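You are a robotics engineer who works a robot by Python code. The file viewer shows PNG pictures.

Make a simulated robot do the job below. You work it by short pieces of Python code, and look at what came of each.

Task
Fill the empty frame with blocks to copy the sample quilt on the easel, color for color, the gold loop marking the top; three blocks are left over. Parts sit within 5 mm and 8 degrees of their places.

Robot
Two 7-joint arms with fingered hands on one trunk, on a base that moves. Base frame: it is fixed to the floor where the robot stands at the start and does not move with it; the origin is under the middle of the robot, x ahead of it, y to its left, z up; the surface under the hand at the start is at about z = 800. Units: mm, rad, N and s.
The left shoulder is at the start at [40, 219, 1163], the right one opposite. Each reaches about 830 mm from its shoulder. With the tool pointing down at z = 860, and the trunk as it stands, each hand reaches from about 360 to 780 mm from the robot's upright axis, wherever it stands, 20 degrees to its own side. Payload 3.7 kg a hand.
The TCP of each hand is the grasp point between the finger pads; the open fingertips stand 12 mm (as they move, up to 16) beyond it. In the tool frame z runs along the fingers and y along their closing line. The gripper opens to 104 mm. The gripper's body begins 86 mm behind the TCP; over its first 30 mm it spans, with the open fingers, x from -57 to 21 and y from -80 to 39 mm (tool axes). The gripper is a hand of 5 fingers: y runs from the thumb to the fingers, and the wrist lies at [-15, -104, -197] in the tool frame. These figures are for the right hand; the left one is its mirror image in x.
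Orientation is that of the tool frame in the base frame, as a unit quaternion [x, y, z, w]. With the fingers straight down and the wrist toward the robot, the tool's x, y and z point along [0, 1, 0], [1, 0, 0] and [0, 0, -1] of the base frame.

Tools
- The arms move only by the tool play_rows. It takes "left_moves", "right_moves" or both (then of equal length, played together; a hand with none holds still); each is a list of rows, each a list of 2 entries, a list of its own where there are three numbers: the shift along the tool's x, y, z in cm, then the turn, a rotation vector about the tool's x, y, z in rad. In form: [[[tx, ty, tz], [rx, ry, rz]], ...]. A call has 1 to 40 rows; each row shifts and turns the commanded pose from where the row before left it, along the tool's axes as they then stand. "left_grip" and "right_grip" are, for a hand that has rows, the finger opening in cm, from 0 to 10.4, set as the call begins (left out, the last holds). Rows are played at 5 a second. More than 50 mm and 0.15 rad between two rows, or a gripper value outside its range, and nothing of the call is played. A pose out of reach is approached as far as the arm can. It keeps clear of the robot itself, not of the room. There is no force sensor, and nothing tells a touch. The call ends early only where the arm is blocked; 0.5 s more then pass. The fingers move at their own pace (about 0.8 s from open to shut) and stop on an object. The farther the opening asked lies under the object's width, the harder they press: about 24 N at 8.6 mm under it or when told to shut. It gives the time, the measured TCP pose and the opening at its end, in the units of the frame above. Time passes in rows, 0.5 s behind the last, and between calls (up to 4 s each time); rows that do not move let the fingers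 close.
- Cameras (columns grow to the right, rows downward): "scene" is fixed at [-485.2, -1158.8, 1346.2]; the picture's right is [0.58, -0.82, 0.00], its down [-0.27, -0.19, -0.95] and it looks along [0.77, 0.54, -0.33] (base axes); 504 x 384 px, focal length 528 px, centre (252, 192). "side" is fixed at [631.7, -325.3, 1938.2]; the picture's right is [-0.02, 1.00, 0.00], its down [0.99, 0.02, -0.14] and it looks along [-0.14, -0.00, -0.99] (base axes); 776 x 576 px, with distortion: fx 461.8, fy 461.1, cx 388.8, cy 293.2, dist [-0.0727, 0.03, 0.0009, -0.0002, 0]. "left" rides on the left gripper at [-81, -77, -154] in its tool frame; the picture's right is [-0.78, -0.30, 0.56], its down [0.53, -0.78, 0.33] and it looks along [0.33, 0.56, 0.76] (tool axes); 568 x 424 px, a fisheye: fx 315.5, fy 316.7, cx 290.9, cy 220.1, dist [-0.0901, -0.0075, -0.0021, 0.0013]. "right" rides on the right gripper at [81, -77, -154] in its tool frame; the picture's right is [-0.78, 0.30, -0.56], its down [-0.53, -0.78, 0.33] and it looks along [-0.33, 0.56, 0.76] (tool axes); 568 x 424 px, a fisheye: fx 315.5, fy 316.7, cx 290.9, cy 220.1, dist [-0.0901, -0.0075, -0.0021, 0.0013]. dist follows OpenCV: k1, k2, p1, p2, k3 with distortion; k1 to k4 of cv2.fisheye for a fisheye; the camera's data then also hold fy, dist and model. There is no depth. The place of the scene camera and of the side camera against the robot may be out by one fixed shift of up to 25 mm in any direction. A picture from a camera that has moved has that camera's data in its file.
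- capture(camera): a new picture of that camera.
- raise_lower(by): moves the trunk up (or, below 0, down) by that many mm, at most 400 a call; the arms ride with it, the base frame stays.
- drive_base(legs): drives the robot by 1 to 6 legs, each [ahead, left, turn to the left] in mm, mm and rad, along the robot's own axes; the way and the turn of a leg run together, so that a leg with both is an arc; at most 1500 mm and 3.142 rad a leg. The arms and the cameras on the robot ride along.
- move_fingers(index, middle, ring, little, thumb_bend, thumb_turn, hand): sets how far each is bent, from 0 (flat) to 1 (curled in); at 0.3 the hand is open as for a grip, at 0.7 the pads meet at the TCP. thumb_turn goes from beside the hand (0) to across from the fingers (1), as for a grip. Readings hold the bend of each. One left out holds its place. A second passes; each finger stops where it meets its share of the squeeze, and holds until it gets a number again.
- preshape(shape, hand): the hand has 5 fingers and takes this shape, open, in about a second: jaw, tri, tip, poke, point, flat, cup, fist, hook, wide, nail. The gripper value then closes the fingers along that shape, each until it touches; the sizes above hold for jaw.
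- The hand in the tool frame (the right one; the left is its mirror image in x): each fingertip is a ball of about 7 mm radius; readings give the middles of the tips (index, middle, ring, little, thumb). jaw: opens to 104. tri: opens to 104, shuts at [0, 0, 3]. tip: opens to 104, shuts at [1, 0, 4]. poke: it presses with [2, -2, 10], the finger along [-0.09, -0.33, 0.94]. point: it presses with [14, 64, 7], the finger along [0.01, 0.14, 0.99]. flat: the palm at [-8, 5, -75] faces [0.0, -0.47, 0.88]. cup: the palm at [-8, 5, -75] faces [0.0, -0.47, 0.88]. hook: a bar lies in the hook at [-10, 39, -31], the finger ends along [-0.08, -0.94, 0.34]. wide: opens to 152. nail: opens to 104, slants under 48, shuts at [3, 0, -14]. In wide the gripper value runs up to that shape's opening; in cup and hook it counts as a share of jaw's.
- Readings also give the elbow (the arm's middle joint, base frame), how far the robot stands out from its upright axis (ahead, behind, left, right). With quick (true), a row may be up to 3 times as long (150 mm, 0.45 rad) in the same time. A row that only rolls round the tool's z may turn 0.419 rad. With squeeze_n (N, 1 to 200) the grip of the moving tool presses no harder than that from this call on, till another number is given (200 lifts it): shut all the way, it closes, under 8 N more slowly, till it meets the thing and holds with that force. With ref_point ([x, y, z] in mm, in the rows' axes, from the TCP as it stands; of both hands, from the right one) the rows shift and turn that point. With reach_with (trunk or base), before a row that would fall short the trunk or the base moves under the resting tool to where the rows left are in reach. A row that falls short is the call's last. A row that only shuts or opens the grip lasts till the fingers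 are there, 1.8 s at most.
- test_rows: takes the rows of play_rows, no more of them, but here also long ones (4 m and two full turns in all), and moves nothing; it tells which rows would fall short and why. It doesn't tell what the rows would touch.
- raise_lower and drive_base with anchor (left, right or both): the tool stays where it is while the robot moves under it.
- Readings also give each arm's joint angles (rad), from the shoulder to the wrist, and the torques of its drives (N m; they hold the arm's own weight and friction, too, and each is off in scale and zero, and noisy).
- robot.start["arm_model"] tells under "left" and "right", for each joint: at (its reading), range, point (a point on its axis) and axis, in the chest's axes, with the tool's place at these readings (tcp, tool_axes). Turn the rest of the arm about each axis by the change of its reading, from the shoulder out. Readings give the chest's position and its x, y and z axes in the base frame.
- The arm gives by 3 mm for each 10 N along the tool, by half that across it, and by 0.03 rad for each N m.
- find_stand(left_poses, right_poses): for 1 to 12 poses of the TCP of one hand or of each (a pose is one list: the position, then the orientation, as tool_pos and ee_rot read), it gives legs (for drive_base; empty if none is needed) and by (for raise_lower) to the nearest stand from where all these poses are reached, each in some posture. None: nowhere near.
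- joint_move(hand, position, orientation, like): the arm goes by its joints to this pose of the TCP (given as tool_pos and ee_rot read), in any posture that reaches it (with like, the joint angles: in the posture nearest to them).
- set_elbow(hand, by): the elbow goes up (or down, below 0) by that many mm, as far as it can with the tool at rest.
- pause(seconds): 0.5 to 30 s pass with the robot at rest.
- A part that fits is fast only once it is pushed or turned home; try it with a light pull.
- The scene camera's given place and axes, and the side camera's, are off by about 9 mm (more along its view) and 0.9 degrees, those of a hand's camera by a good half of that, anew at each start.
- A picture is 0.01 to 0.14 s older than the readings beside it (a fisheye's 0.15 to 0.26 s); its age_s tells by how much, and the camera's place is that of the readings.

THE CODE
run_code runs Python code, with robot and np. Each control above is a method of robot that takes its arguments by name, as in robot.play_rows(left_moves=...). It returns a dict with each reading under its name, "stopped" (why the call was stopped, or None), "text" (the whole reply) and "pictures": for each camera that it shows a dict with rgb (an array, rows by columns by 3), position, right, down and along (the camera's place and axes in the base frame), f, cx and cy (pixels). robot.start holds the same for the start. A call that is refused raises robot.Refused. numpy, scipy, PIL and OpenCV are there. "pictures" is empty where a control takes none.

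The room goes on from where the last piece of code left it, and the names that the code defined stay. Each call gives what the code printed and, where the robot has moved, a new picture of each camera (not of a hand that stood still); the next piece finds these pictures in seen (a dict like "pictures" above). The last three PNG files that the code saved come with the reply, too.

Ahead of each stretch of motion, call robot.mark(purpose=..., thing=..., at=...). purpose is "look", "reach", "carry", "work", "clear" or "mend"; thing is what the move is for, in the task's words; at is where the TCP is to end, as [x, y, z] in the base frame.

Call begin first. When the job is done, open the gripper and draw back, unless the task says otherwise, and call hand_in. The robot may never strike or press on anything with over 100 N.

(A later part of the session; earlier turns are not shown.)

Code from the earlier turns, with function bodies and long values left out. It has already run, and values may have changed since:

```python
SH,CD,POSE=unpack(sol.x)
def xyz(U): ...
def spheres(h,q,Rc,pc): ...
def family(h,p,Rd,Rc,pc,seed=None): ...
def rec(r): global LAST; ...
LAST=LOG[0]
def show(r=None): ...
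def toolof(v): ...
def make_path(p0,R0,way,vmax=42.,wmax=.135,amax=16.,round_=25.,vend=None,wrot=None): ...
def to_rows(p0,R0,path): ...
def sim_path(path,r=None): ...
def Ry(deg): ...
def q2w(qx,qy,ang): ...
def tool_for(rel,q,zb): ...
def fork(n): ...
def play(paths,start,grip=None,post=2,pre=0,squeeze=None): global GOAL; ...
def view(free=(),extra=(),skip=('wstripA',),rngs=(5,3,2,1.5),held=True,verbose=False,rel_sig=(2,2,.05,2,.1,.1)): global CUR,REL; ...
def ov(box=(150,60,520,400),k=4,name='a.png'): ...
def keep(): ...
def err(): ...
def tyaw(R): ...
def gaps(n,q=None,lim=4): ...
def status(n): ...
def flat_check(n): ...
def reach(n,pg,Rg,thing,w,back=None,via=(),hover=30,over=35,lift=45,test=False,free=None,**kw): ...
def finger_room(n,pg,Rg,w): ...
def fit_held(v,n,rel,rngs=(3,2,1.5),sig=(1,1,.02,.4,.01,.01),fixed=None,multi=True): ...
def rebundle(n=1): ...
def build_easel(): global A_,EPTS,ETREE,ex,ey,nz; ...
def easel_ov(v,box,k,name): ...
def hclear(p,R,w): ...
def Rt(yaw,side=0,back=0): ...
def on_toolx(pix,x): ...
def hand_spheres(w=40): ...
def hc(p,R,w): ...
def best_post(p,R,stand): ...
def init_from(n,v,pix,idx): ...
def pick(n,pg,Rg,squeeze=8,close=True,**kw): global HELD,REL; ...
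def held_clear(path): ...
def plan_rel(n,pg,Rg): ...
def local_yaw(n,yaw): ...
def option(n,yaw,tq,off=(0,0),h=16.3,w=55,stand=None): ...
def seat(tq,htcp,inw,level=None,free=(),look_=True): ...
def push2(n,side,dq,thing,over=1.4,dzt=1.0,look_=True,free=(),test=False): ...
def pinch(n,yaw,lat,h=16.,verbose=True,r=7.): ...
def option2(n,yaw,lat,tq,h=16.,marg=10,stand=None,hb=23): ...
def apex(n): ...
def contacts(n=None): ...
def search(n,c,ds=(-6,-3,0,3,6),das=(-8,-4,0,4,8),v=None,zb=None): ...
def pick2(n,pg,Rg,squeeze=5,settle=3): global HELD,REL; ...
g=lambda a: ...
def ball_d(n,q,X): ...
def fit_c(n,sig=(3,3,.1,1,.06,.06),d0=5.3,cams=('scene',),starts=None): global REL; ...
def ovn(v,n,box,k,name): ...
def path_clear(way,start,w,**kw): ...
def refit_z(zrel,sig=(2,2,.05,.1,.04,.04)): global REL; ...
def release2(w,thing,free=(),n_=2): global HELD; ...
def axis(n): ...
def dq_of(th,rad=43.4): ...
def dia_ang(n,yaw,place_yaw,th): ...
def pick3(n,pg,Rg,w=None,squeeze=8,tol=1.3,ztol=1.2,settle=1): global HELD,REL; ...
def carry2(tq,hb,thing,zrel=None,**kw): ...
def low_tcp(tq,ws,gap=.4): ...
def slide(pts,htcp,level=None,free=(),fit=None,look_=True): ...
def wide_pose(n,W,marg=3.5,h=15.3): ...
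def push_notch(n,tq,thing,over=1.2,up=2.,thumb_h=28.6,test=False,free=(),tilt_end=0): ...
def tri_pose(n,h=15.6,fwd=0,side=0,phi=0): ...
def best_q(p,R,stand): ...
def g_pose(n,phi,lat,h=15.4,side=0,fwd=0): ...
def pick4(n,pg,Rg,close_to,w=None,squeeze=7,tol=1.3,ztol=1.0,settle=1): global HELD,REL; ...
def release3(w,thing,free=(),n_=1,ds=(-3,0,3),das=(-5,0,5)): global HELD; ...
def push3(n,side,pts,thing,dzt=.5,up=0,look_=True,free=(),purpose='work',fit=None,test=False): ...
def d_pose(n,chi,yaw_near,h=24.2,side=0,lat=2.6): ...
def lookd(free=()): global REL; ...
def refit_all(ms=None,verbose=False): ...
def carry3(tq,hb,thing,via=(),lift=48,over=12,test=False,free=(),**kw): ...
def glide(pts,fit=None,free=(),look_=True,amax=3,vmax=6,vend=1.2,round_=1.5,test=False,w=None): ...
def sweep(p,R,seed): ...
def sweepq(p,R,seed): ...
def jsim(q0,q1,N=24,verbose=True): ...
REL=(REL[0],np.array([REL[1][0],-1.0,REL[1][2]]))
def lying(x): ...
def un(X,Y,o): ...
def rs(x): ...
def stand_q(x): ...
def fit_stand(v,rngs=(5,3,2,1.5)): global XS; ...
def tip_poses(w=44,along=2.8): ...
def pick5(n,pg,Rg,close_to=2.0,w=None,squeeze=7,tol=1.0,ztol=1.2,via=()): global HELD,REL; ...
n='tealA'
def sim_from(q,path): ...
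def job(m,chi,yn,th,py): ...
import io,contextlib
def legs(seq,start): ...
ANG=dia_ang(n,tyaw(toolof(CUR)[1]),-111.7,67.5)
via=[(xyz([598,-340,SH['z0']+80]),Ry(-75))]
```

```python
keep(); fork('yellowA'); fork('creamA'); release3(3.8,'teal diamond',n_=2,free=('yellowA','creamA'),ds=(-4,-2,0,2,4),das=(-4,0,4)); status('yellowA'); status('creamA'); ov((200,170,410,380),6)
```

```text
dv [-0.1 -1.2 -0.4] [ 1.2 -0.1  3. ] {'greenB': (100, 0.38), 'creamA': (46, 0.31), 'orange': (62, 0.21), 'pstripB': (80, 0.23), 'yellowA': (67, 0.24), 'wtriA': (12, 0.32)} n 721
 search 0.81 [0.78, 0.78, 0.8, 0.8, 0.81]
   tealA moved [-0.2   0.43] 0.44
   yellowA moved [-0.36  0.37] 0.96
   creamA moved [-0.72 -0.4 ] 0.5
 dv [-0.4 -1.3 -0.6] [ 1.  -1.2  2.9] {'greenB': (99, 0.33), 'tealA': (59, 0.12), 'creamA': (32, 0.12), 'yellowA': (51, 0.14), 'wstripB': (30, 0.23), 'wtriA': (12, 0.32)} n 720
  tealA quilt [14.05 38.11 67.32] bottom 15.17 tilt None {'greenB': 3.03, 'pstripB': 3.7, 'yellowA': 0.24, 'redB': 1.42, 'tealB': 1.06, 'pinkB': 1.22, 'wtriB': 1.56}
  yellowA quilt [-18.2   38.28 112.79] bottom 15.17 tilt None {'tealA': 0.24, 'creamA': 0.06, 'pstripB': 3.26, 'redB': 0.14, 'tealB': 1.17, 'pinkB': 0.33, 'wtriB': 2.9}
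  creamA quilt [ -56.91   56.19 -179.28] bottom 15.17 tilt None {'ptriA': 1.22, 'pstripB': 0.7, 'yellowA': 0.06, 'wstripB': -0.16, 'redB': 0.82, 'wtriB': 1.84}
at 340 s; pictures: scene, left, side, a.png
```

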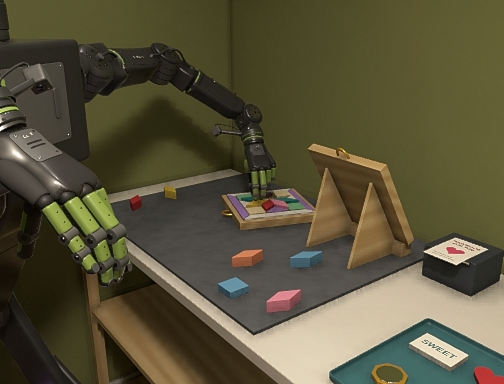

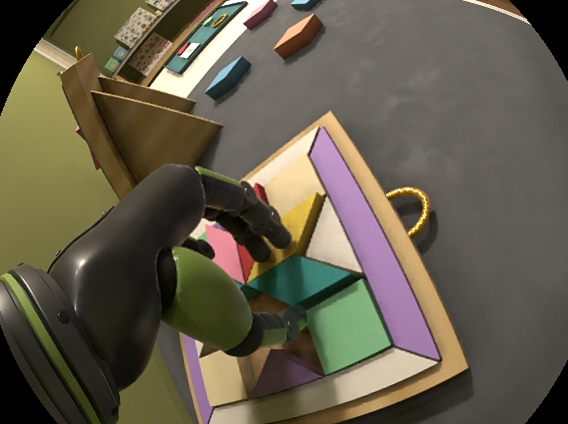

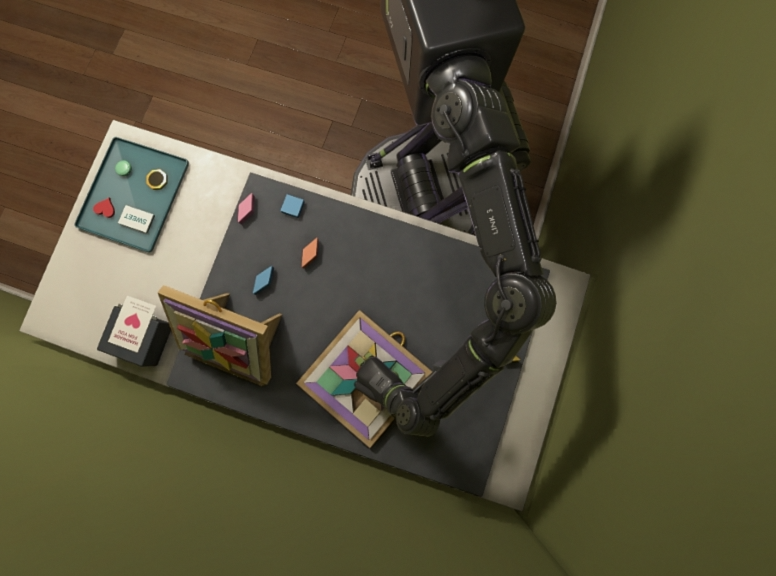

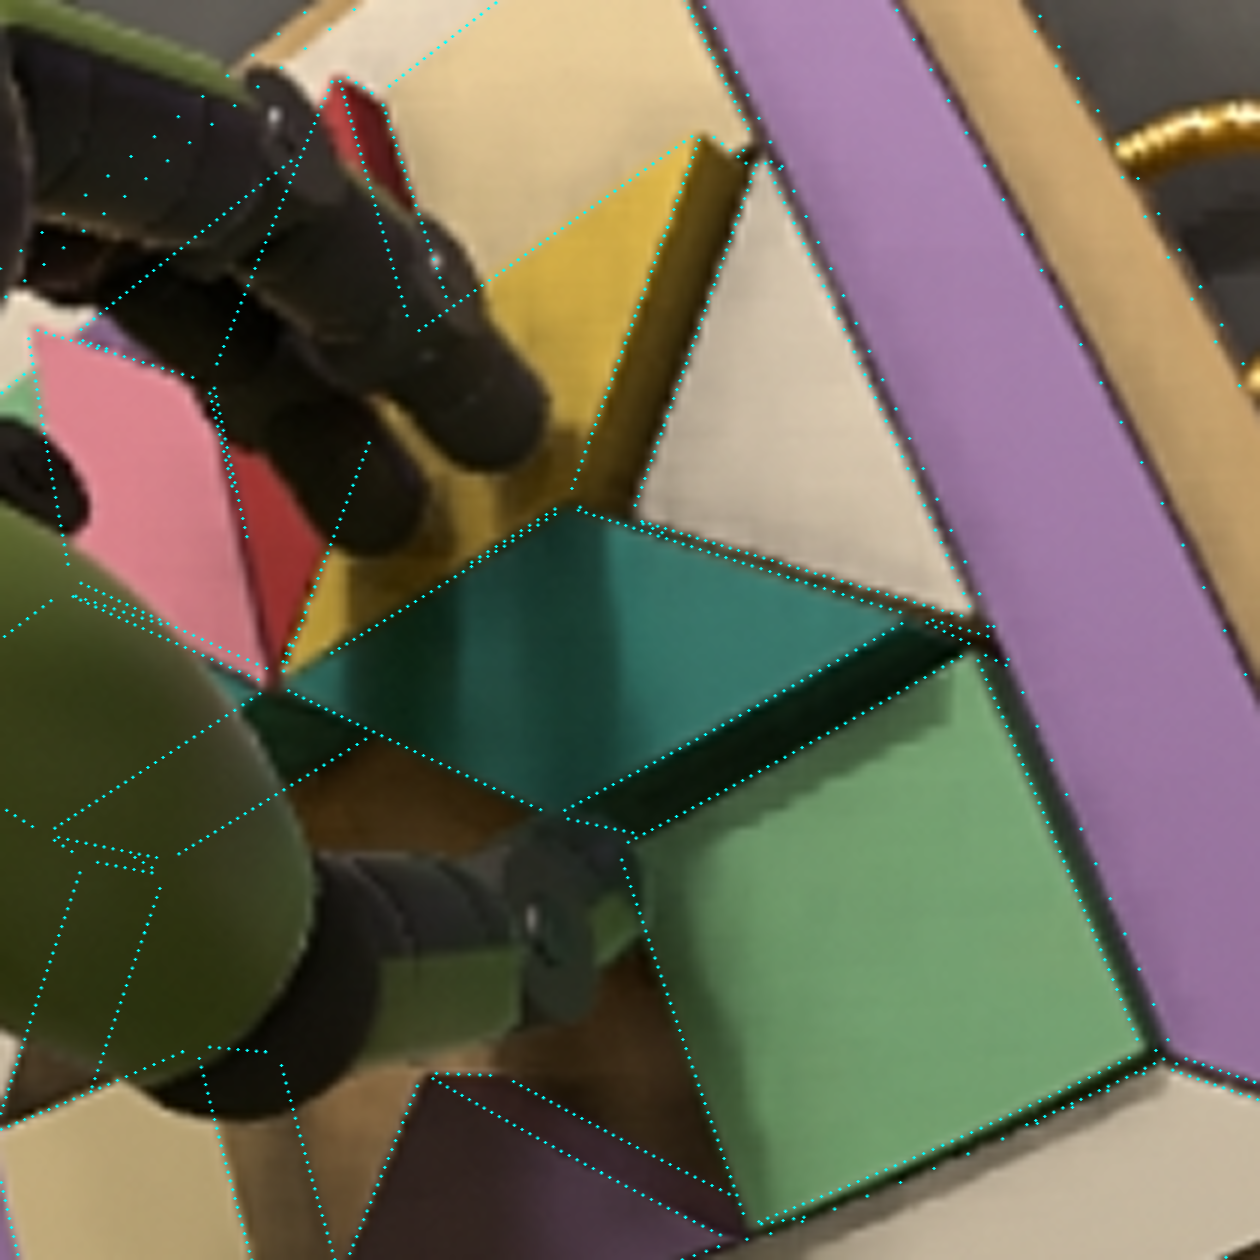

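```python
print(flat_check(n)); fork('greenB'); view(free=['greenB']); status('greenB'); keep()
n='pinkA'; pg,Rg=d_pose(n,-67.5,-71,h=23.5,lat=4.4); print(hclear(pg,Rg,44),finger_room(n,pg,Rg,44))
p,R=toolof(CUR); way=[(p+[0,0,30],R),(pg+[0,0,55],Rg),(pg+[0,0,28],Rg)]
print(path_clear(way,(p,R),44,round_=30)); reach(n,pg,Rg,'pink diamond',None,hover=28,over=27,lift=30,test=True)
```

```text
held moved xyz [-0.54 -1.04  0.25] yaw,tilt deg [-0.23 -1.63  1.62] score [0.84, 0.85, 0.85, 0.83, 0.83, 0.83, 0.85] n 91 med 0.1 [] sd z,yaw 0.7 0.18
  tealA quilt [12.9  37.86 67.09] bottom 15.43 tilt [2.19 0.68] {'yellowA': -1.06, 'redB': 0.12, 'tealB': 1.12, 'pinkB': -0.08, 'wtriB': 0.91}
(np.float64(0.2542918017572955), np.float64(2.2939887230971725))
   greenB moved [0.28 0.34] 0.87
 dv [-0.2 -1.2 -0.6] [ 0.7 -0.5  2.9] {'greenB': (85, 0.08), 'redB': (17, 0.22), 'wtriA': (12, 0.31)} n 707
  greenB quilt [  56.21   55.82 -178.65] bottom 15.17 tilt None {'tealA': 3.16, 'wstripA': 0.52, 'ptriB': 2.51, 'pstripB': 1.36, 'wtriB': 3.24}
   pinkA yaw -71.2 lat 4.4 w 31.7 [('idx', 'y22.9 e3 ends 2/43 ang 0'), ('mid', 'y22.9 e3 ends 20/25 ang 0'), ('th', 'y-22.9 e1 ends 2/43 ang -0')]
easel 164(17) far 436(7) mat 26(15) {}
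(62, 124, 16)
 to [ 477. -562.  833.] -71.2
18 rows every row is in reach (np.True_, 0.18, {'far': 124, 'left': 176, 'easel': 62, 'table': 152}, array([ 0.84,  0.64, -1.14,  1.75,  0.56, -1.14,  0.8 ]))
at 340 s; pictures: scene, side
```

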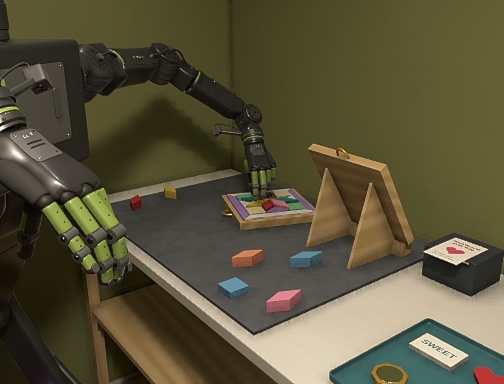

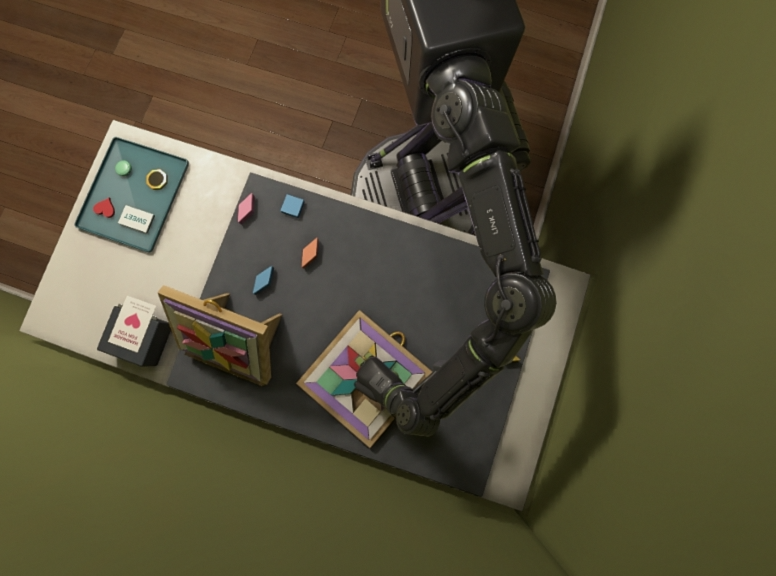

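```python
reach(n,pg,Rg,'pink diamond',None,hover=28,over=27,lift=30); ov((220,190,400,370),6)
```

```text
to [ 477. -562.  833.] -71.2
t 344.9 stopped None | tcp [ 285.7 -681.6  859.7] uvz [ 477.4 -564.1  859.7] yaw -71.24 tilt [ 0.23 -0.11] w 37.7
  q [ 0.86  0.65 -1.17  1.76  0.57 -1.13  0.81] elbow [ 553. -180. 1058.] base [  90. -202.] -56.0 chest z 1223.2 {'far': 352, 'left': 368, 'easel': 163, 'table': 157}
  tips [[-8.7, 25.6, 4.1], [8.9, 24.8, 3.8], [24.9, -6.9, -55.4], [36.5, -8.5, -61.8], [0.4, -27.5, 2.8]] [0.55, 0.56, 0.95, 0.96, 0.55, 1.0]
   pinkA moved [ 0.22 -0.03] 0.15
 dv [ 0.3 -0.3 -1.6] [0.3 1.2 1.6] {'pinkA': (114, 0.1)} n 230
 track err [-1.14 -1.38  0.03] [ 2.3 -4.3 -1.2] tq [3.93, -0.39, 0.51]
at 345 s; pictures: scene, left, side, a.png
```

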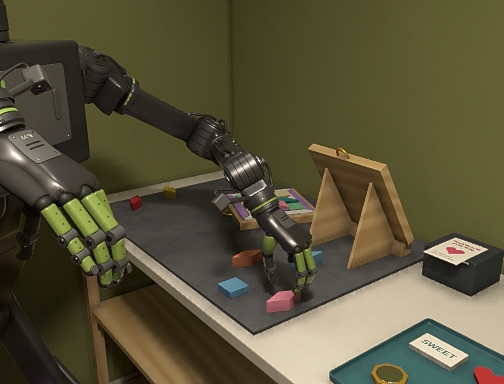

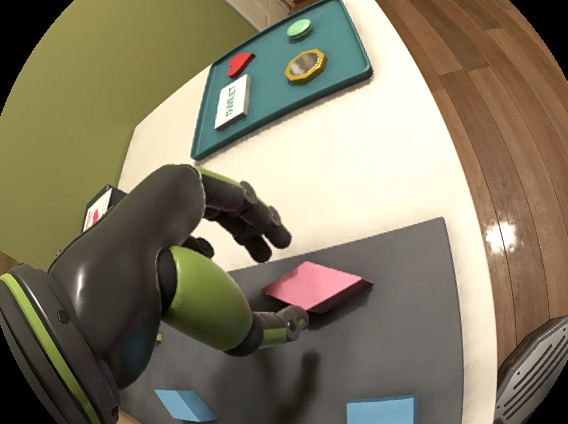

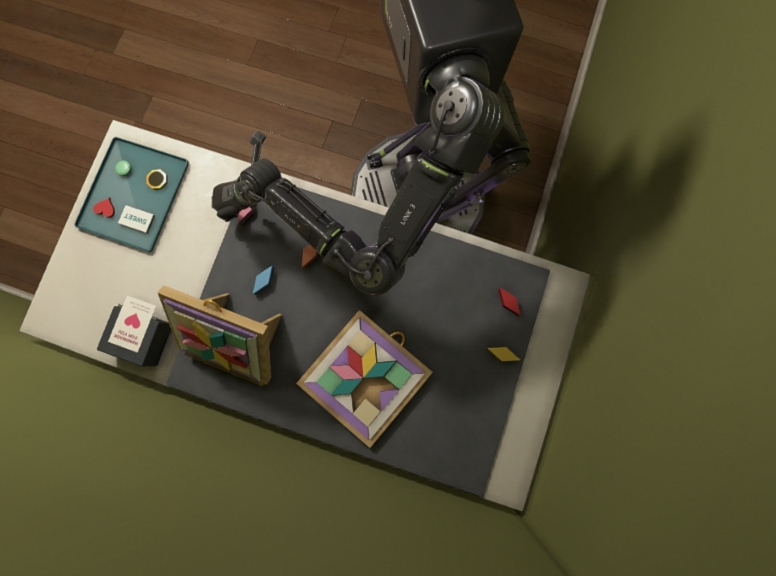

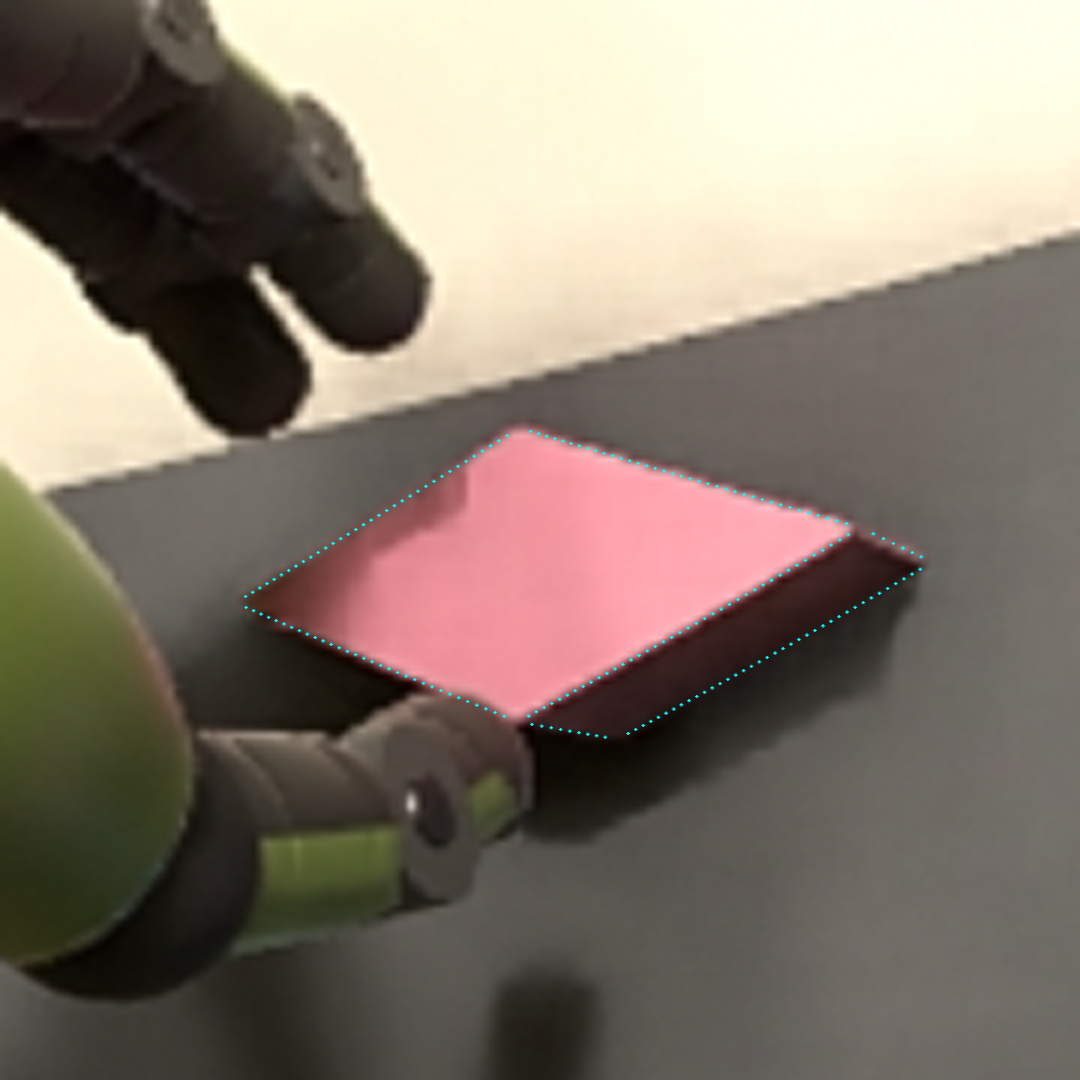

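```python
keep(); Rc=np.array(LAST['chest axes']).T; pc=np.array(LAST['chest position']); qn=np.array(LAST['left_joint angles']); p,R=toolof(CUR)
F=family('left',p,R,Rc,pc,seed=qn); F=sorted([q for q in F if q[2]<0.3],key=lambda q:q[2])
SEQ=[('pinkA',-67.5,-71,22.5,23.3),('yellowB',-67.5,21,-67.5,-66.7),('redA',-67.5,-13,-22.5,-21.7)]
LG=legs(SEQ,(p,R))
for q in F:
    z=int(spheres('left',q,Rc,pc)[3,2])
    if z>1035: continue
    print('start elbow',z,q.round(2))
    for nm,pa in LG[:3]:
        o=sim_from(q,pa); q=o[3]; print('   ',nm,o[0],o[1],o[2],q,int(spheres('left',q,Rc,pc)[3,2]))
```

```text
start elbow 1019 [ 0.7   0.56 -0.93  1.75  0.5  -1.23  0.66]
    pinkA pick -71 True 0.77 {'far': 382, 'left': 368, 'easel': 163, 'table': 110} [ 0.66  0.56 -0.94  1.71  0.46 -1.15  0.66] 1011
    pinkA place 23 True 0.36 {'far': 153, 'left': 199, 'easel': 55, 'table': 113} [-0.1   1.76 -0.69  1.81  0.76 -0.95  2.12] 1268
    yellowB pick 21 True 0.03 {'far': 153, 'left': 107, 'easel': 116, 'table': 220} [ 0.71  2.08 -2.23  1.95 -0.39 -0.6   2.97] 1322
start elbow 1001 [ 0.63  0.51 -0.82  1.75  0.46 -1.27  0.57]
    pinkA pick -71 True 0.76 {'far': 399, 'left': 368, 'easel': 163, 'table': 92} [ 0.58  0.51 -0.83  1.71  0.42 -1.19  0.57] 993
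    pinkA place 23 True 0.36 {'far': 153, 'left': 142, 'easel': 55, 'table': 95} [-0.71  1.17  0.46  1.81  0.54 -1.33  1.58] 1123
    yellowB pick 21 True 0.03 {'far': 153, 'left': 69, 'easel': 116, 'table': 156} [-1.06  0.23  1.12  1.95  0.6  -0.94  0.67] 1066
start elbow 984 [ 0.56  0.45 -0.71  1.75  0.41 -1.31  0.48]
    pinkA pick -71 True 0.72 {'far': 418, 'left': 368, 'easel': 163, 'table': 76} [ 0.52  0.45 -0.72  1.71  0.38 -1.23  0.48] 978
    pinkA place 23 True 0.36 {'far': 153, 'left': 160, 'easel': 55, 'table': 78} [-0.46  0.92  0.48  1.81  0.37 -1.46  1.31] 1049
    yellowB pick 21 True 0.03 {'far': 153, 'left': 78, 'easel': 116, 'table': 151} [-1.06  0.23  1.12  1.95  0.6  -0.94  0.67] 1066
start elbow 968 [ 0.5   0.38 -0.6   1.75  0.36 -1.34  0.39]
    pinkA pick -71 True 0.68 {'far': 435, 'left': 368, 'easel': 163, 'table': 61} [ 0.46  0.38 -0.61  1.71  0.34 -1.26  0.39] 962
    pinkA place 23 True 0.36 {'far': 153, 'left': 190, 'easel': 55, 'table': 63} [-0.32  0.75  0.55  1.81  0.24 -1.52  1.11] 1004
    yellowB pick 21 True 0.17 {'far': 153, 'left': 103, 'easel': 116, 'table': 105} [-0.93  0.17  1.19  1.95  0.6  -1.03  0.52] 1032
start elbow 955 [ 0.45  0.3  -0.5   1.75  0.3  -1.38  0.29]
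    pinkA pick -71 True 0.65 {'far': 435, 'left': 368, 'easel': 163, 'table': 48} [ 0.41  0.3  -0.51  1.71  0.29 -1.29  0.29] 949
    pinkA place 23 True 0.36 {'far': 153, 'left': 223, 'easel': 55, 'table': 49} [-0.21  0.62  0.61  1.81  0.12 -1.56  0.94] 973
    yellowB pick 21 True 0.32 {'far': 154, 'left': 107, 'easel': 116, 'table': 74} [-0.79  0.12  1.29  1.95  0.57 -1.11  0.37] 999
start elbow 944 [ 0.41  0.21 -0.4   1.75  0.25 -1.4   0.19]
    pinkA pick -71 True 0.62 {'far': 435, 'left': 368, 'easel': 163, 'table': 38} [ 0.37  0.22 -0.41  1.71  0.23 -1.32  0.19] 939
    pinkA place 23 True 0.35 {'far': 153, 'left': 257, 'easel': 55, 'table': 33} [-0.11  0.51  0.68  1.81  0.02 -1.57  0.8 ] 952
    yellowB pick 21 True 0.36 {'far': 154, 'left': 107, 'easel': 116, 'table': 53} [-0.66  0.09  1.37  1.95  0.54 -1.19  0.24] 972
start elbow 936 [ 0.37  0.12 -0.31  1.75  0.18 -1.43  0.09]
    pinkA pick -71 True 0.53 {'far': 435, 'left': 368, 'easel': 163, 'table': 30} [ 0.33  0.13 -0.31  1.71  0.18 -1.34  0.09] 931
    pinkA place 23 True 0.35 {'far': 153, 'left': 290, 'easel': 55, 'table': 20} [-0.02  0.42  0.75  1.81 -0.08 -1.56  0.67] 939
    yellowB pick 21 True 0.36 {'far': 154, 'left': 107, 'easel': 116, 'table': 37} [-0.54  0.07  1.46  1.95  0.5  -1.26  0.11] 952
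start elbow 931 [ 0.35  0.03 -0.22  1.75  0.12 -1.44 -0.01]
    pinkA pick -71 True 0.43 {'far': 435, 'left': 368, 'easel': 163, 'table': 26} [ 0.31  0.04 -0.22  1.71  0.12 -1.35 -0.02] 927
    pinkA place 23 True 0.35 {'far': 153, 'left': 322, 'easel': 55, 'table': 12} [ 0.06  0.34  0.81  1.81 -0.16 -1.55  0.55] 930
    yellowB pick 21 True 0.37 {'far': 154, 'left': 107, 'easel': 116, 'table': 26} [-0.43  0.06  1.53  1.95  0.46 -1.31  0.  ] 936
start elbow 930 [ 0.33 -0.06 -0.13  1.75  0.05 -1.45 -0.11]
    pinkA pick -71 True 0.34 {'far': 435, 'left': 368, 'easel': 163, 'table': 26} [ 0.29 -0.06 -0.13  1.71  0.06 -1.36 -0.12] 926
    pinkA place 23 True 0.34 {'far': 153, 'left': 352, 'easel': 55, 'table': 9} [ 0.14  0.27  0.87  1.81 -0.23 -1.53  0.44] 926
    yellowB pick 21 True 0.38 {'far': 153, 'left': 107, 'easel': 116, 'table': 18} [-0.32  0.06  1.61  1.95  0.42 -1.36 -0.1 ] 924
start elbow 932 [ 0.32 -0.16 -0.05  1.75 -0.01 -1.45 -0.22]
    pinkA pick -71 True 0.24 {'far': 435, 'left': 368, 'easel': 163, 'table': 35} [ 0.28 -0.15 -0.04  1.71 -0.   -1.36 -0.23] 927
    pinkA place 23 True 0.24 {'far': 153, 'left': 358, 'easel': 55, 'table': 11} [ 0.22  0.21  0.94  1.81 -0.3  -1.5   0.34] 926
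    yellowB pick 21 True 0.39 {'far': 153, 'left': 107, 'easel': 116, 'table': 14} [-0.22  0.07  1.68  1.95  0.37 -1.4  -0.2 ] 916
start elbow 938 [ 0.32 -0.26  0.04  1.75 -0.08 -1.45 -0.32]
    pinkA pick -71 True 0.15 {'far': 435, 'left': 368, 'easel': 163, 'table': 51} [ 0.28 -0.25  0.05  1.71 -0.06 -1.36 -0.33] 933
    pinkA place 23 True 0.14 {'far': 153, 'left': 358, 'easel': 55, 'table': 16} [ 0.29  0.16  1.    1.81 -0.36 -1.47  0.25] 929
    yellowB pick 21 True 0.38 {'far': 153, 'left': 107, 'easel': 116, 'table': 13} [-0.13  0.08  1.74  1.95  0.33 -1.44 -0.3 ] 912
start elbow 947 [ 0.33 -0.35  0.13  1.75 -0.14 -1.44 -0.43]
    pinkA pick -71 True 0.05 {'far': 435, 'left': 368, 'easel': 163, 'table': 70} [ 0.29 -0.34  0.14  1.71 -0.12 -1.35 -0.43] 941
    pinkA place 23 True 0.05 {'far': 153, 'left': 358, 'easel': 55, 'table': 23} [ 0.36  0.12  1.06  1.81 -0.41 -1.44  0.17] 934
    yellowB pick 21 True 0.36 {'far': 153, 'left': 107, 'easel': 116, 'table': 13} [-0.05  0.1   1.79  1.95  0.29 -1.46 -0.38] 910
at 345 s; pictures: none, as the robot has not moved
```

```python
robot.mark(purpose='reach',thing='pink diamond (elbow lowered so that the diamonds near the wall stay in reach)',at=[*pg.round()])
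r=rec(robot.set_elbow(hand='left',by=-83)); print(r['text'][:300]); show(); view(free=[n]); err()
```

```text
clock: 346.1
left_tool_pos: [285.7, -679.1, 859.5]
left_ee_rot: [1.0, 0.011, 0.001, -0.003]
left_width: 37.7
left_shape: tri
left_bend: [0.55, 0.56, 0.95, 0.96, 0.55, 1.0]
left_fingertips: [[-8.7, 25.6, 4.1], [8.9, 24.8, 3.8], [24.9, -6.9, -55.4], [36.5, -8.5, -61.8], [0.4, -27.5, 2.8]]
left_joint a
t 346.1 stopped None | tcp [ 285.7 -679.1  859.5] uvz [ 476.7 -561.8  859.5] yaw -71.24 tilt [ 0.12 -0.34] w 37.7
  q [ 0.53  0.44 -0.67  1.76  0.4  -1.31  0.45] elbow [ 482. -178.  981.] base [  90. -202.] -56.0 chest z 1223.7 {'far': 422, 'left': 368, 'easel': 170, 'table': 78}
  tips [[-8.7, 25.6, 4.1], [8.9, 24.8, 3.8], [24.9, -6.9, -55.4], [36.5, -8.5, -61.8], [0.4, -27.5, 2.8]] [0.55, 0.56, 0.95, 0.96, 0.55, 1.0]
   pinkA moved [-0.11  0.15] -0.06
 dv [-0.  -0.2 -0.4] [-0.5 -0.8  2. ] {'pinkA': (119, 0.09)} n 237
 track err [-0.23 -0.74 -0.87] [ 2.4 -2.  -2.3] tq [5.35, -0.34, 0.57]
at 346 s; pictures: scene, side
```

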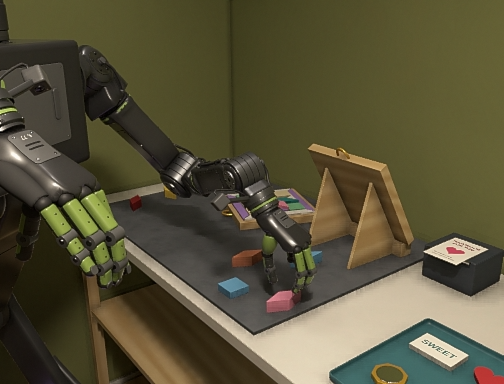

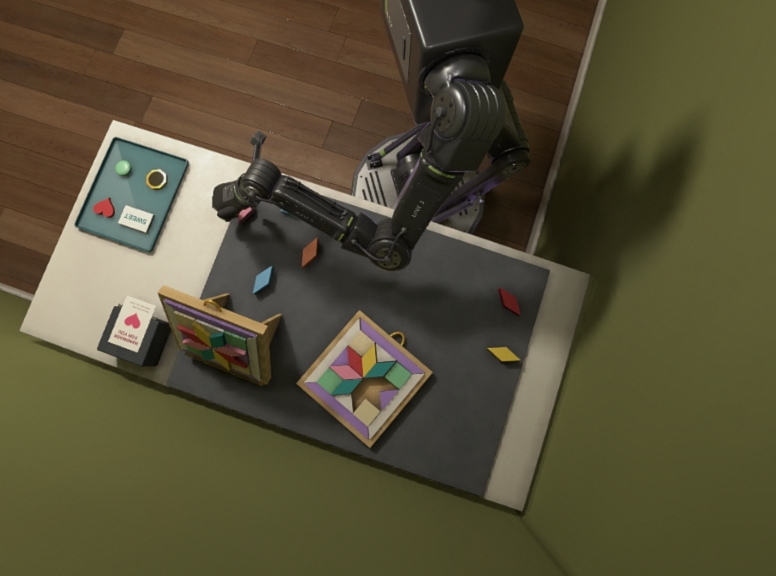

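```python
keep(); pg,Rg=d_pose(n,-67.5,-71,h=23.6,lat=4.4)
pick5(n,pg,Rg,w=4.4); show(); ov((220,190,400,370),6)
```

```text
pinkA yaw -71.1 lat 4.4 w 31.7 [('idx', 'y22.9 e3 ends 2/43 ang -0'), ('mid', 'y22.9 e3 ends 20/25 ang -0'), ('th', 'y-22.9 e1 ends 2/43 ang 0')]
   pinkA moved [ 0.25 -0.02] -0.07
 dv [ 0.9  0.6 -0.1] [-0.7  2.5  2.1] {'pinkA': (126, 0.09)} n 241
 track err [ 0.46 -0.42  0.1 ] [-2.3  1.3  5.8] tq [6.08, -0.17, 0.65]
 off in tool axes [ 0.45  0.43 -0.1 ] rel before [-4.57  0.02 23.71]
 dv [ 0.4  0.1 -0.8] [-0.6 -0.   3.3] {} n 116
 search 0.66 [0.66, 0.66, 0.66, 0.66, 0.66]
   pinkA moved [ 0.09 -0.  ] -0.04
 dv [ 0.6  0.6 -0.9] [-2.5  1.4  3.9] {'pinkA': (81, 0.13)} n 197
 track err [ 0.22 -0.56  1.09] [-4.2  3.5  6. ] tq [5.53, -0.2, 0.56]
 width 29.4 tips [[-7.6, 21.8, 4.3], [8.8, 22.1, 4.0], [0.0, -20.8, 1.9]] [0.58, 0.58, 1.0, 1.0, 0.58, 1.0] rel [-3.99  1.24 24.71] axis 21.9
   ['idx e3 d4.6 ends 3/42 below top 3.0', 'mid e3 d5.1 ends 19/26 below top 2.7', 'th e1 d6.2 ends 2/43 below top 0.8']
t 348.9 stopped None | tcp [ 286.3 -679.9  833.8] uvz [ 477.5 -562.3  833.8] yaw -70.78 tilt [-0.23 -0.  ] w 29.4
  q [ 0.49  0.43 -0.68  1.72  0.37 -1.24  0.46] elbow [ 477. -171.  974.] base [  90. -202.] -56.0 chest z 1224.0 {'far': 428, 'left': 368, 'easel': 162, 'table': 72}
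  tips [[-7.6, 21.8, 4.3], [8.8, 22.1, 4.0], [24.9, -6.0, -61.4], [35.8, -6.6, -67.6], [0.0, -20.8, 1.9]] [0.58, 0.58, 1.0, 1.0, 0.58, 1.0]
at 349 s; pictures: scene, left, side, a.png
```

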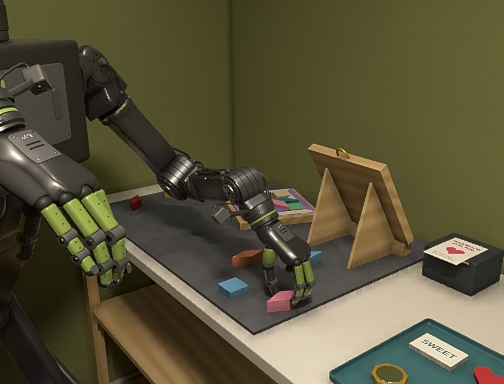

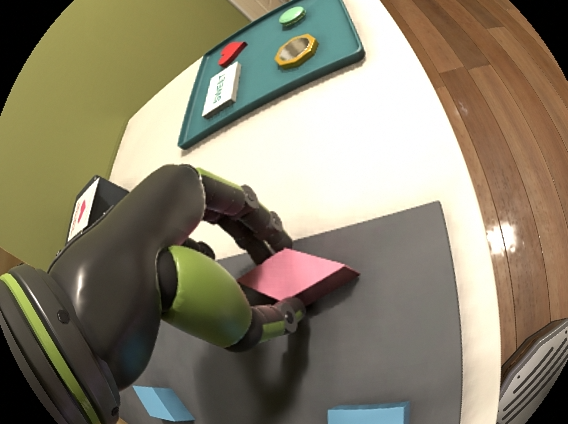

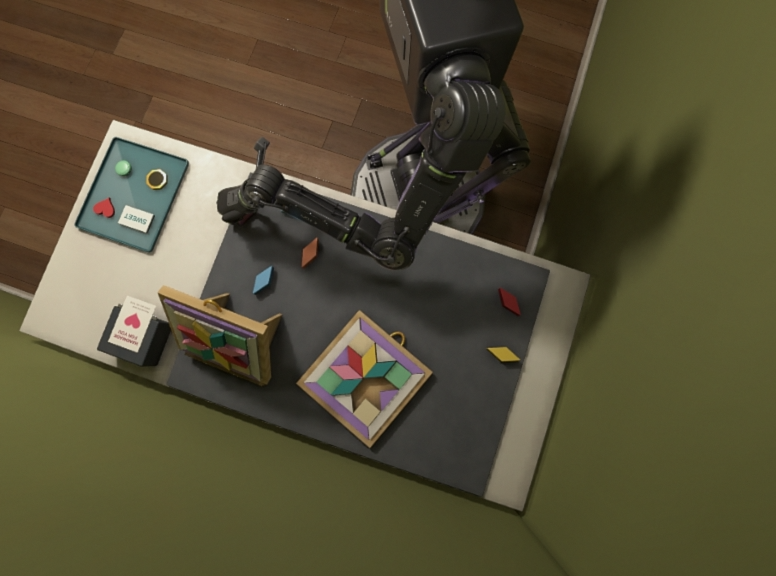

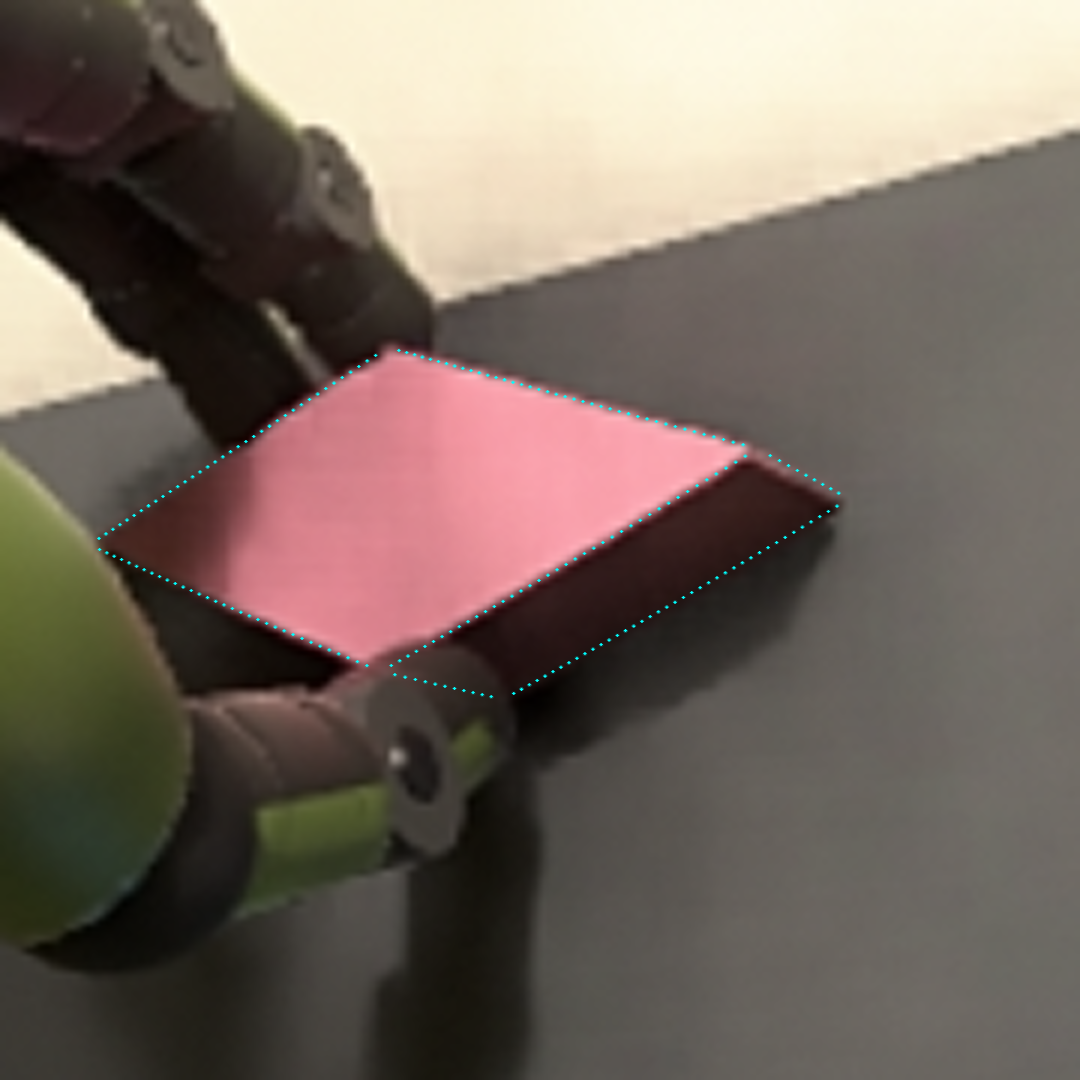

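```python
keep(); p,R=toolof(CUR); img0=CUR['rgb'].copy()
robot.mark(purpose='carry',thing='pink diamond',at=[*tool_for(REL,q2w(39.5,16.3,22.5),SH['z0']+28)[0].round()])
play(make_path(p,R,[(p+[0,0,8],R)],amax=5),(p,R),post=3); lookd(); contacts(); print(LAST['left_width'],LAST['left_fingertips'],REL[1].round(2)); ov((220,190,400,370),6)
```

```text
dv [-0.4  0.1 -0.7] [-0.1 -0.8  2.5] {} n 124
 held moved xyz [0.12 0.64 0.04] yaw,tilt deg [-0.13  1.36 -0.57] score [0.79] n 90 med 0.08 [] sd z,yaw 0.14 0.18
 track err [ 0.5   0.79 -0.75] [ 1.3 -0.3  0.1] tq [5.87, -0.2, 0.62]
  pinkA quilt [-495.7   122.36  -71.08] bottom 7.28 tilt [ 1.55 -0.05] {'wL': -410.76, 'wT': -60.36}
  tcp height 31.9
   ['idx e3 d5.3 ends 3/42 below top 3.0', 'mid e3 d5.7 ends 19/26 below top 2.8', 'th e1 d5.6 ends 2/42 below top 0.8']
29.4 [[-7.6, 21.8, 4.3], [8.8, 22.1, 4.0], [26.0, -5.1, -64.7], [36.8, -5.8, -70.4], [0.0, -20.8, 1.9]] [-3.85  0.6  24.67]
at 350 s; pictures: scene, left, side, a.png
```

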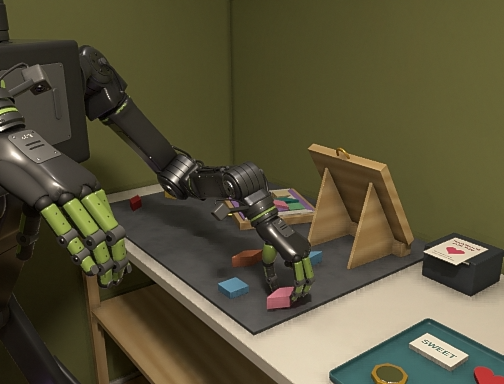

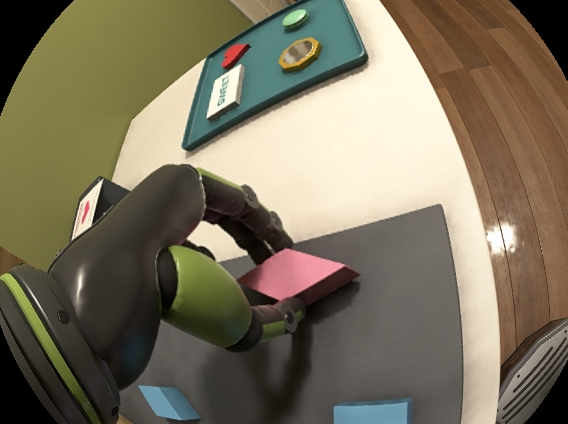

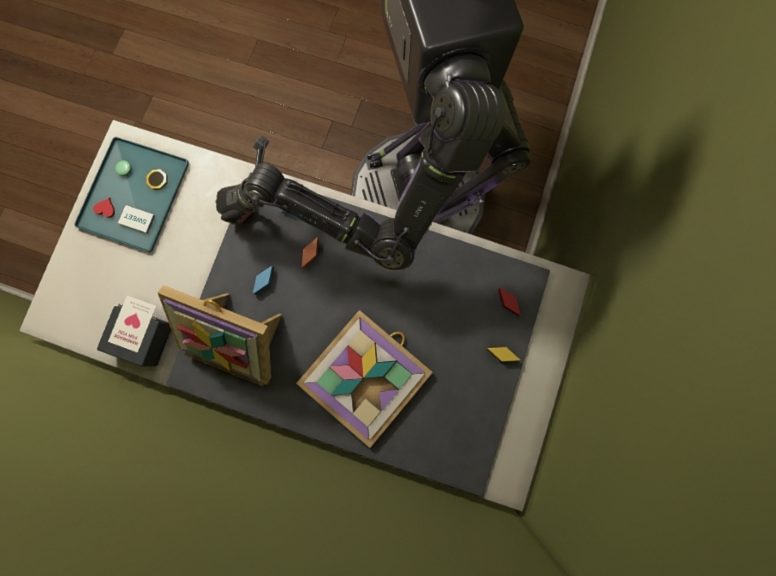

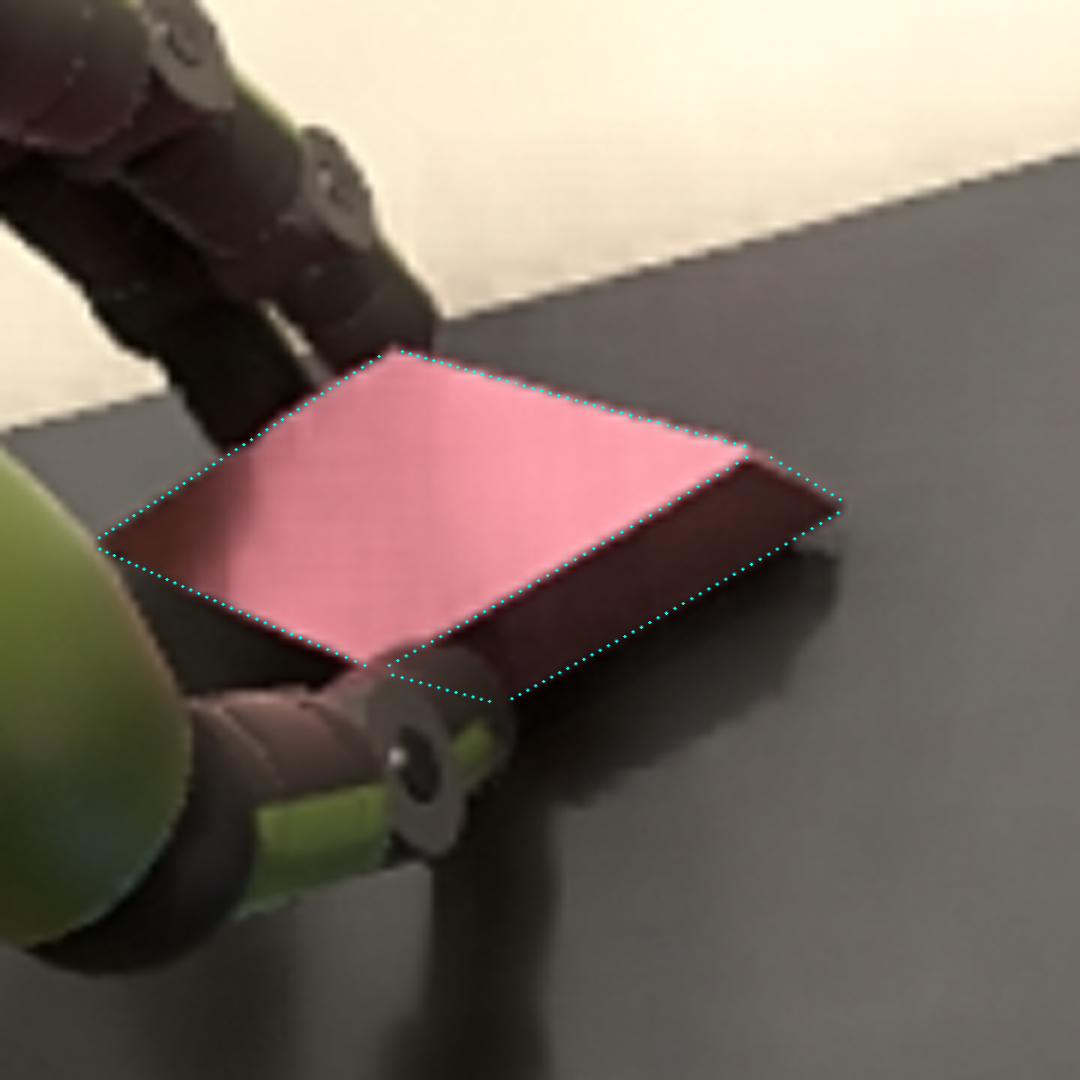

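```python
keep(); ANG=dia_ang(n,tyaw(toolof(CUR)[1]),23.3,22.5); print(ANG)
for q in [(39.9,16.5),(39.2,15.3),(41,15)]: print(q,gaps(n,q2w(*q,ANG)))
via=[(xyz([590,-310,SH['z0']+78]),Ry(-25))]
carry3((41,15,ANG),44,'pink diamond',via=via,lift=42,round_=45,vmax=36,amax=8,test=True)
p,R=toolof(CUR); ph,Rh=tool_for(REL,q2w(41,15,ANG),SH['z0']+44)
with contextlib.redirect_stdout(io.StringIO()): a,b,c,d=job('redA',-67.5,-13,-22.5,-21.7)
full=make_path(p,R,[(p+[0,0,42],R)]+via+[(ph+[0,0,12],Rh),(ph,Rh)],vmax=40,round_=45)+make_path(ph,Rh,[(a+[0,0,55],b),(a,b)],vmax=42,round_=30)
print(len(full),robot.test_rows(left_moves=to_rows(p,R,full)[:40])['text'].split('\nleft fingertips')[0],sim_path(full))
```

```text
22.5
(39.9, 16.5) {'greenB': 0.4, 'tealA': 1.83, 'wstripA': 1.64, 'ptriB': 1.7, 'yellowA': 3.79}
(39.2, 15.3) {'greenB': 1.6, 'tealA': 2.19, 'wstripA': 2.34, 'ptriB': 1.35, 'yellowA': 3.15, 'tealB': 3.37}
(41, 15) {'greenB': 1.9, 'tealA': 3.67, 'wstripA': 0.54, 'ptriB': -0.14}
 to [ 769. -101.  878.] 22.9 clear (92, 155, 17)
22 rows every row is in reach (np.True_, 0.23, {'far': 153, 'left': 161, 'easel': 91, 'table': 74}, array([-0.45,  0.89,  0.53,  1.85,  0.34, -1.49,  1.27]))
31 every row is in reach (np.True_, 0.03, {'far': 153, 'left': 74, 'easel': 91, 'table': 75}, array([-1.07, -0.17,  1.27,  2.04,  1.28, -0.91, -0.55]))
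at 350 s; pictures: scene, side
```

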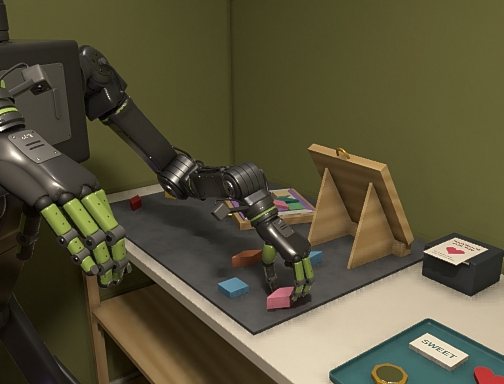

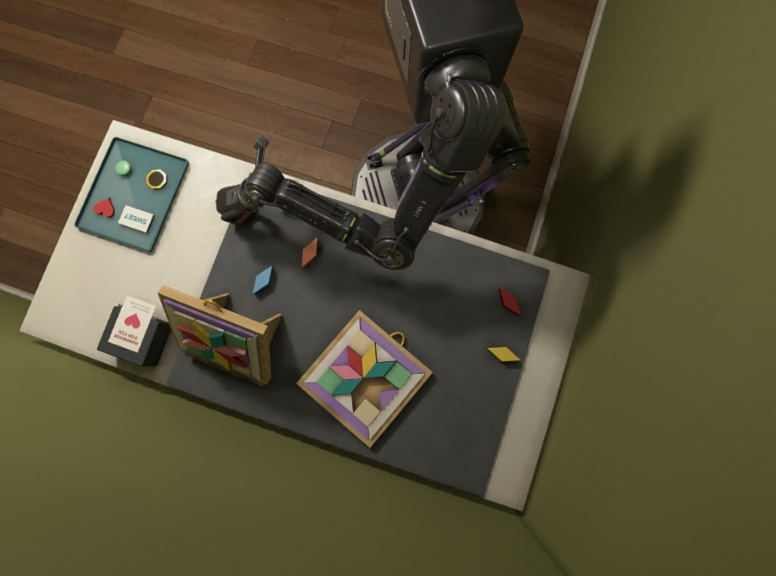

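```python
carry3((40.5,15,ANG),44,'pink diamond',via=via,lift=42,round_=45,vmax=36,amax=8); print(LAST['left_width'],REL[1].round(2)); ov((210,190,410,380),6)
```

```text
to [ 769. -102.  878.] 22.9 clear (92, 155, 17)
t 355.4 stopped None | tcp [ 704.8 -329.4  878.2] uvz [ 771.2 -102.2  878.2] yaw 22.46 tilt [-0.81  1.83] w 27.7
  q [-0.41  0.85  0.54  1.85  0.31 -1.5   1.21] elbow [ 459.   81. 1036.] base [  90. -202.] -56.0 chest z 1223.8 {'far': 152, 'left': 169, 'easel': 118, 'table': 130}
  tips [[-8.8, 21.3, 4.2], [9.0, 21.4, 4.5], [24.5, -4.1, -65.7], [36.8, -5.8, -70.4], [0.4, -20.9, 2.8]] [0.59, 0.59, 1.0, 1.0, 0.6, 1.0]
 dv [ 0.3  0.8 -0.6] [1.6 1.7 3. ] {'greenB': (6, 0.54), 'tealA': (68, 0.22), 'creamA': (34, 0.32), 'wstripA': (17, 0.27), 'pstripB': (21, 0.41), 'wstripB': (33, 0.26), 'creamB': (109, 0.26), 'wtriA': (46, 0.25), 'tealB': (84, 0.58), 'pinkB': (61, 0.71)} n 931
 held moved xyz [-0.33  0.07  0.01] yaw,tilt deg [-0.57  0.87 -1.51] score [0.76] n 89 med 0.08 [] sd z,yaw 0.14 0.18
 track err [ 0.99 -1.64  1.15] [ 2.3 -6.6 -6.2] tq [4.17, -0.67, 0.29]
  pinkA quilt [39.83 13.42 21.57] bottom 45.17 tilt [-1.5  -1.52] {'greenB': 3.38, 'tealA': 3.48, 'wstripA': 1.46, 'ptriB': -1.03, 'yellowA': 3.95, 'tealB': 3.68}
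  tcp height 69.7
   ['idx e3 d4.5 ends 2/43 below top 2.3', 'mid e3 d4.5 ends 20/25 below top 2.8', 'th e1 d6.1 ends 2/43 below top 2.4']
27.7 [-3.75  0.28 24.65]
at 355 s; pictures: scene, left, side, a.png
```

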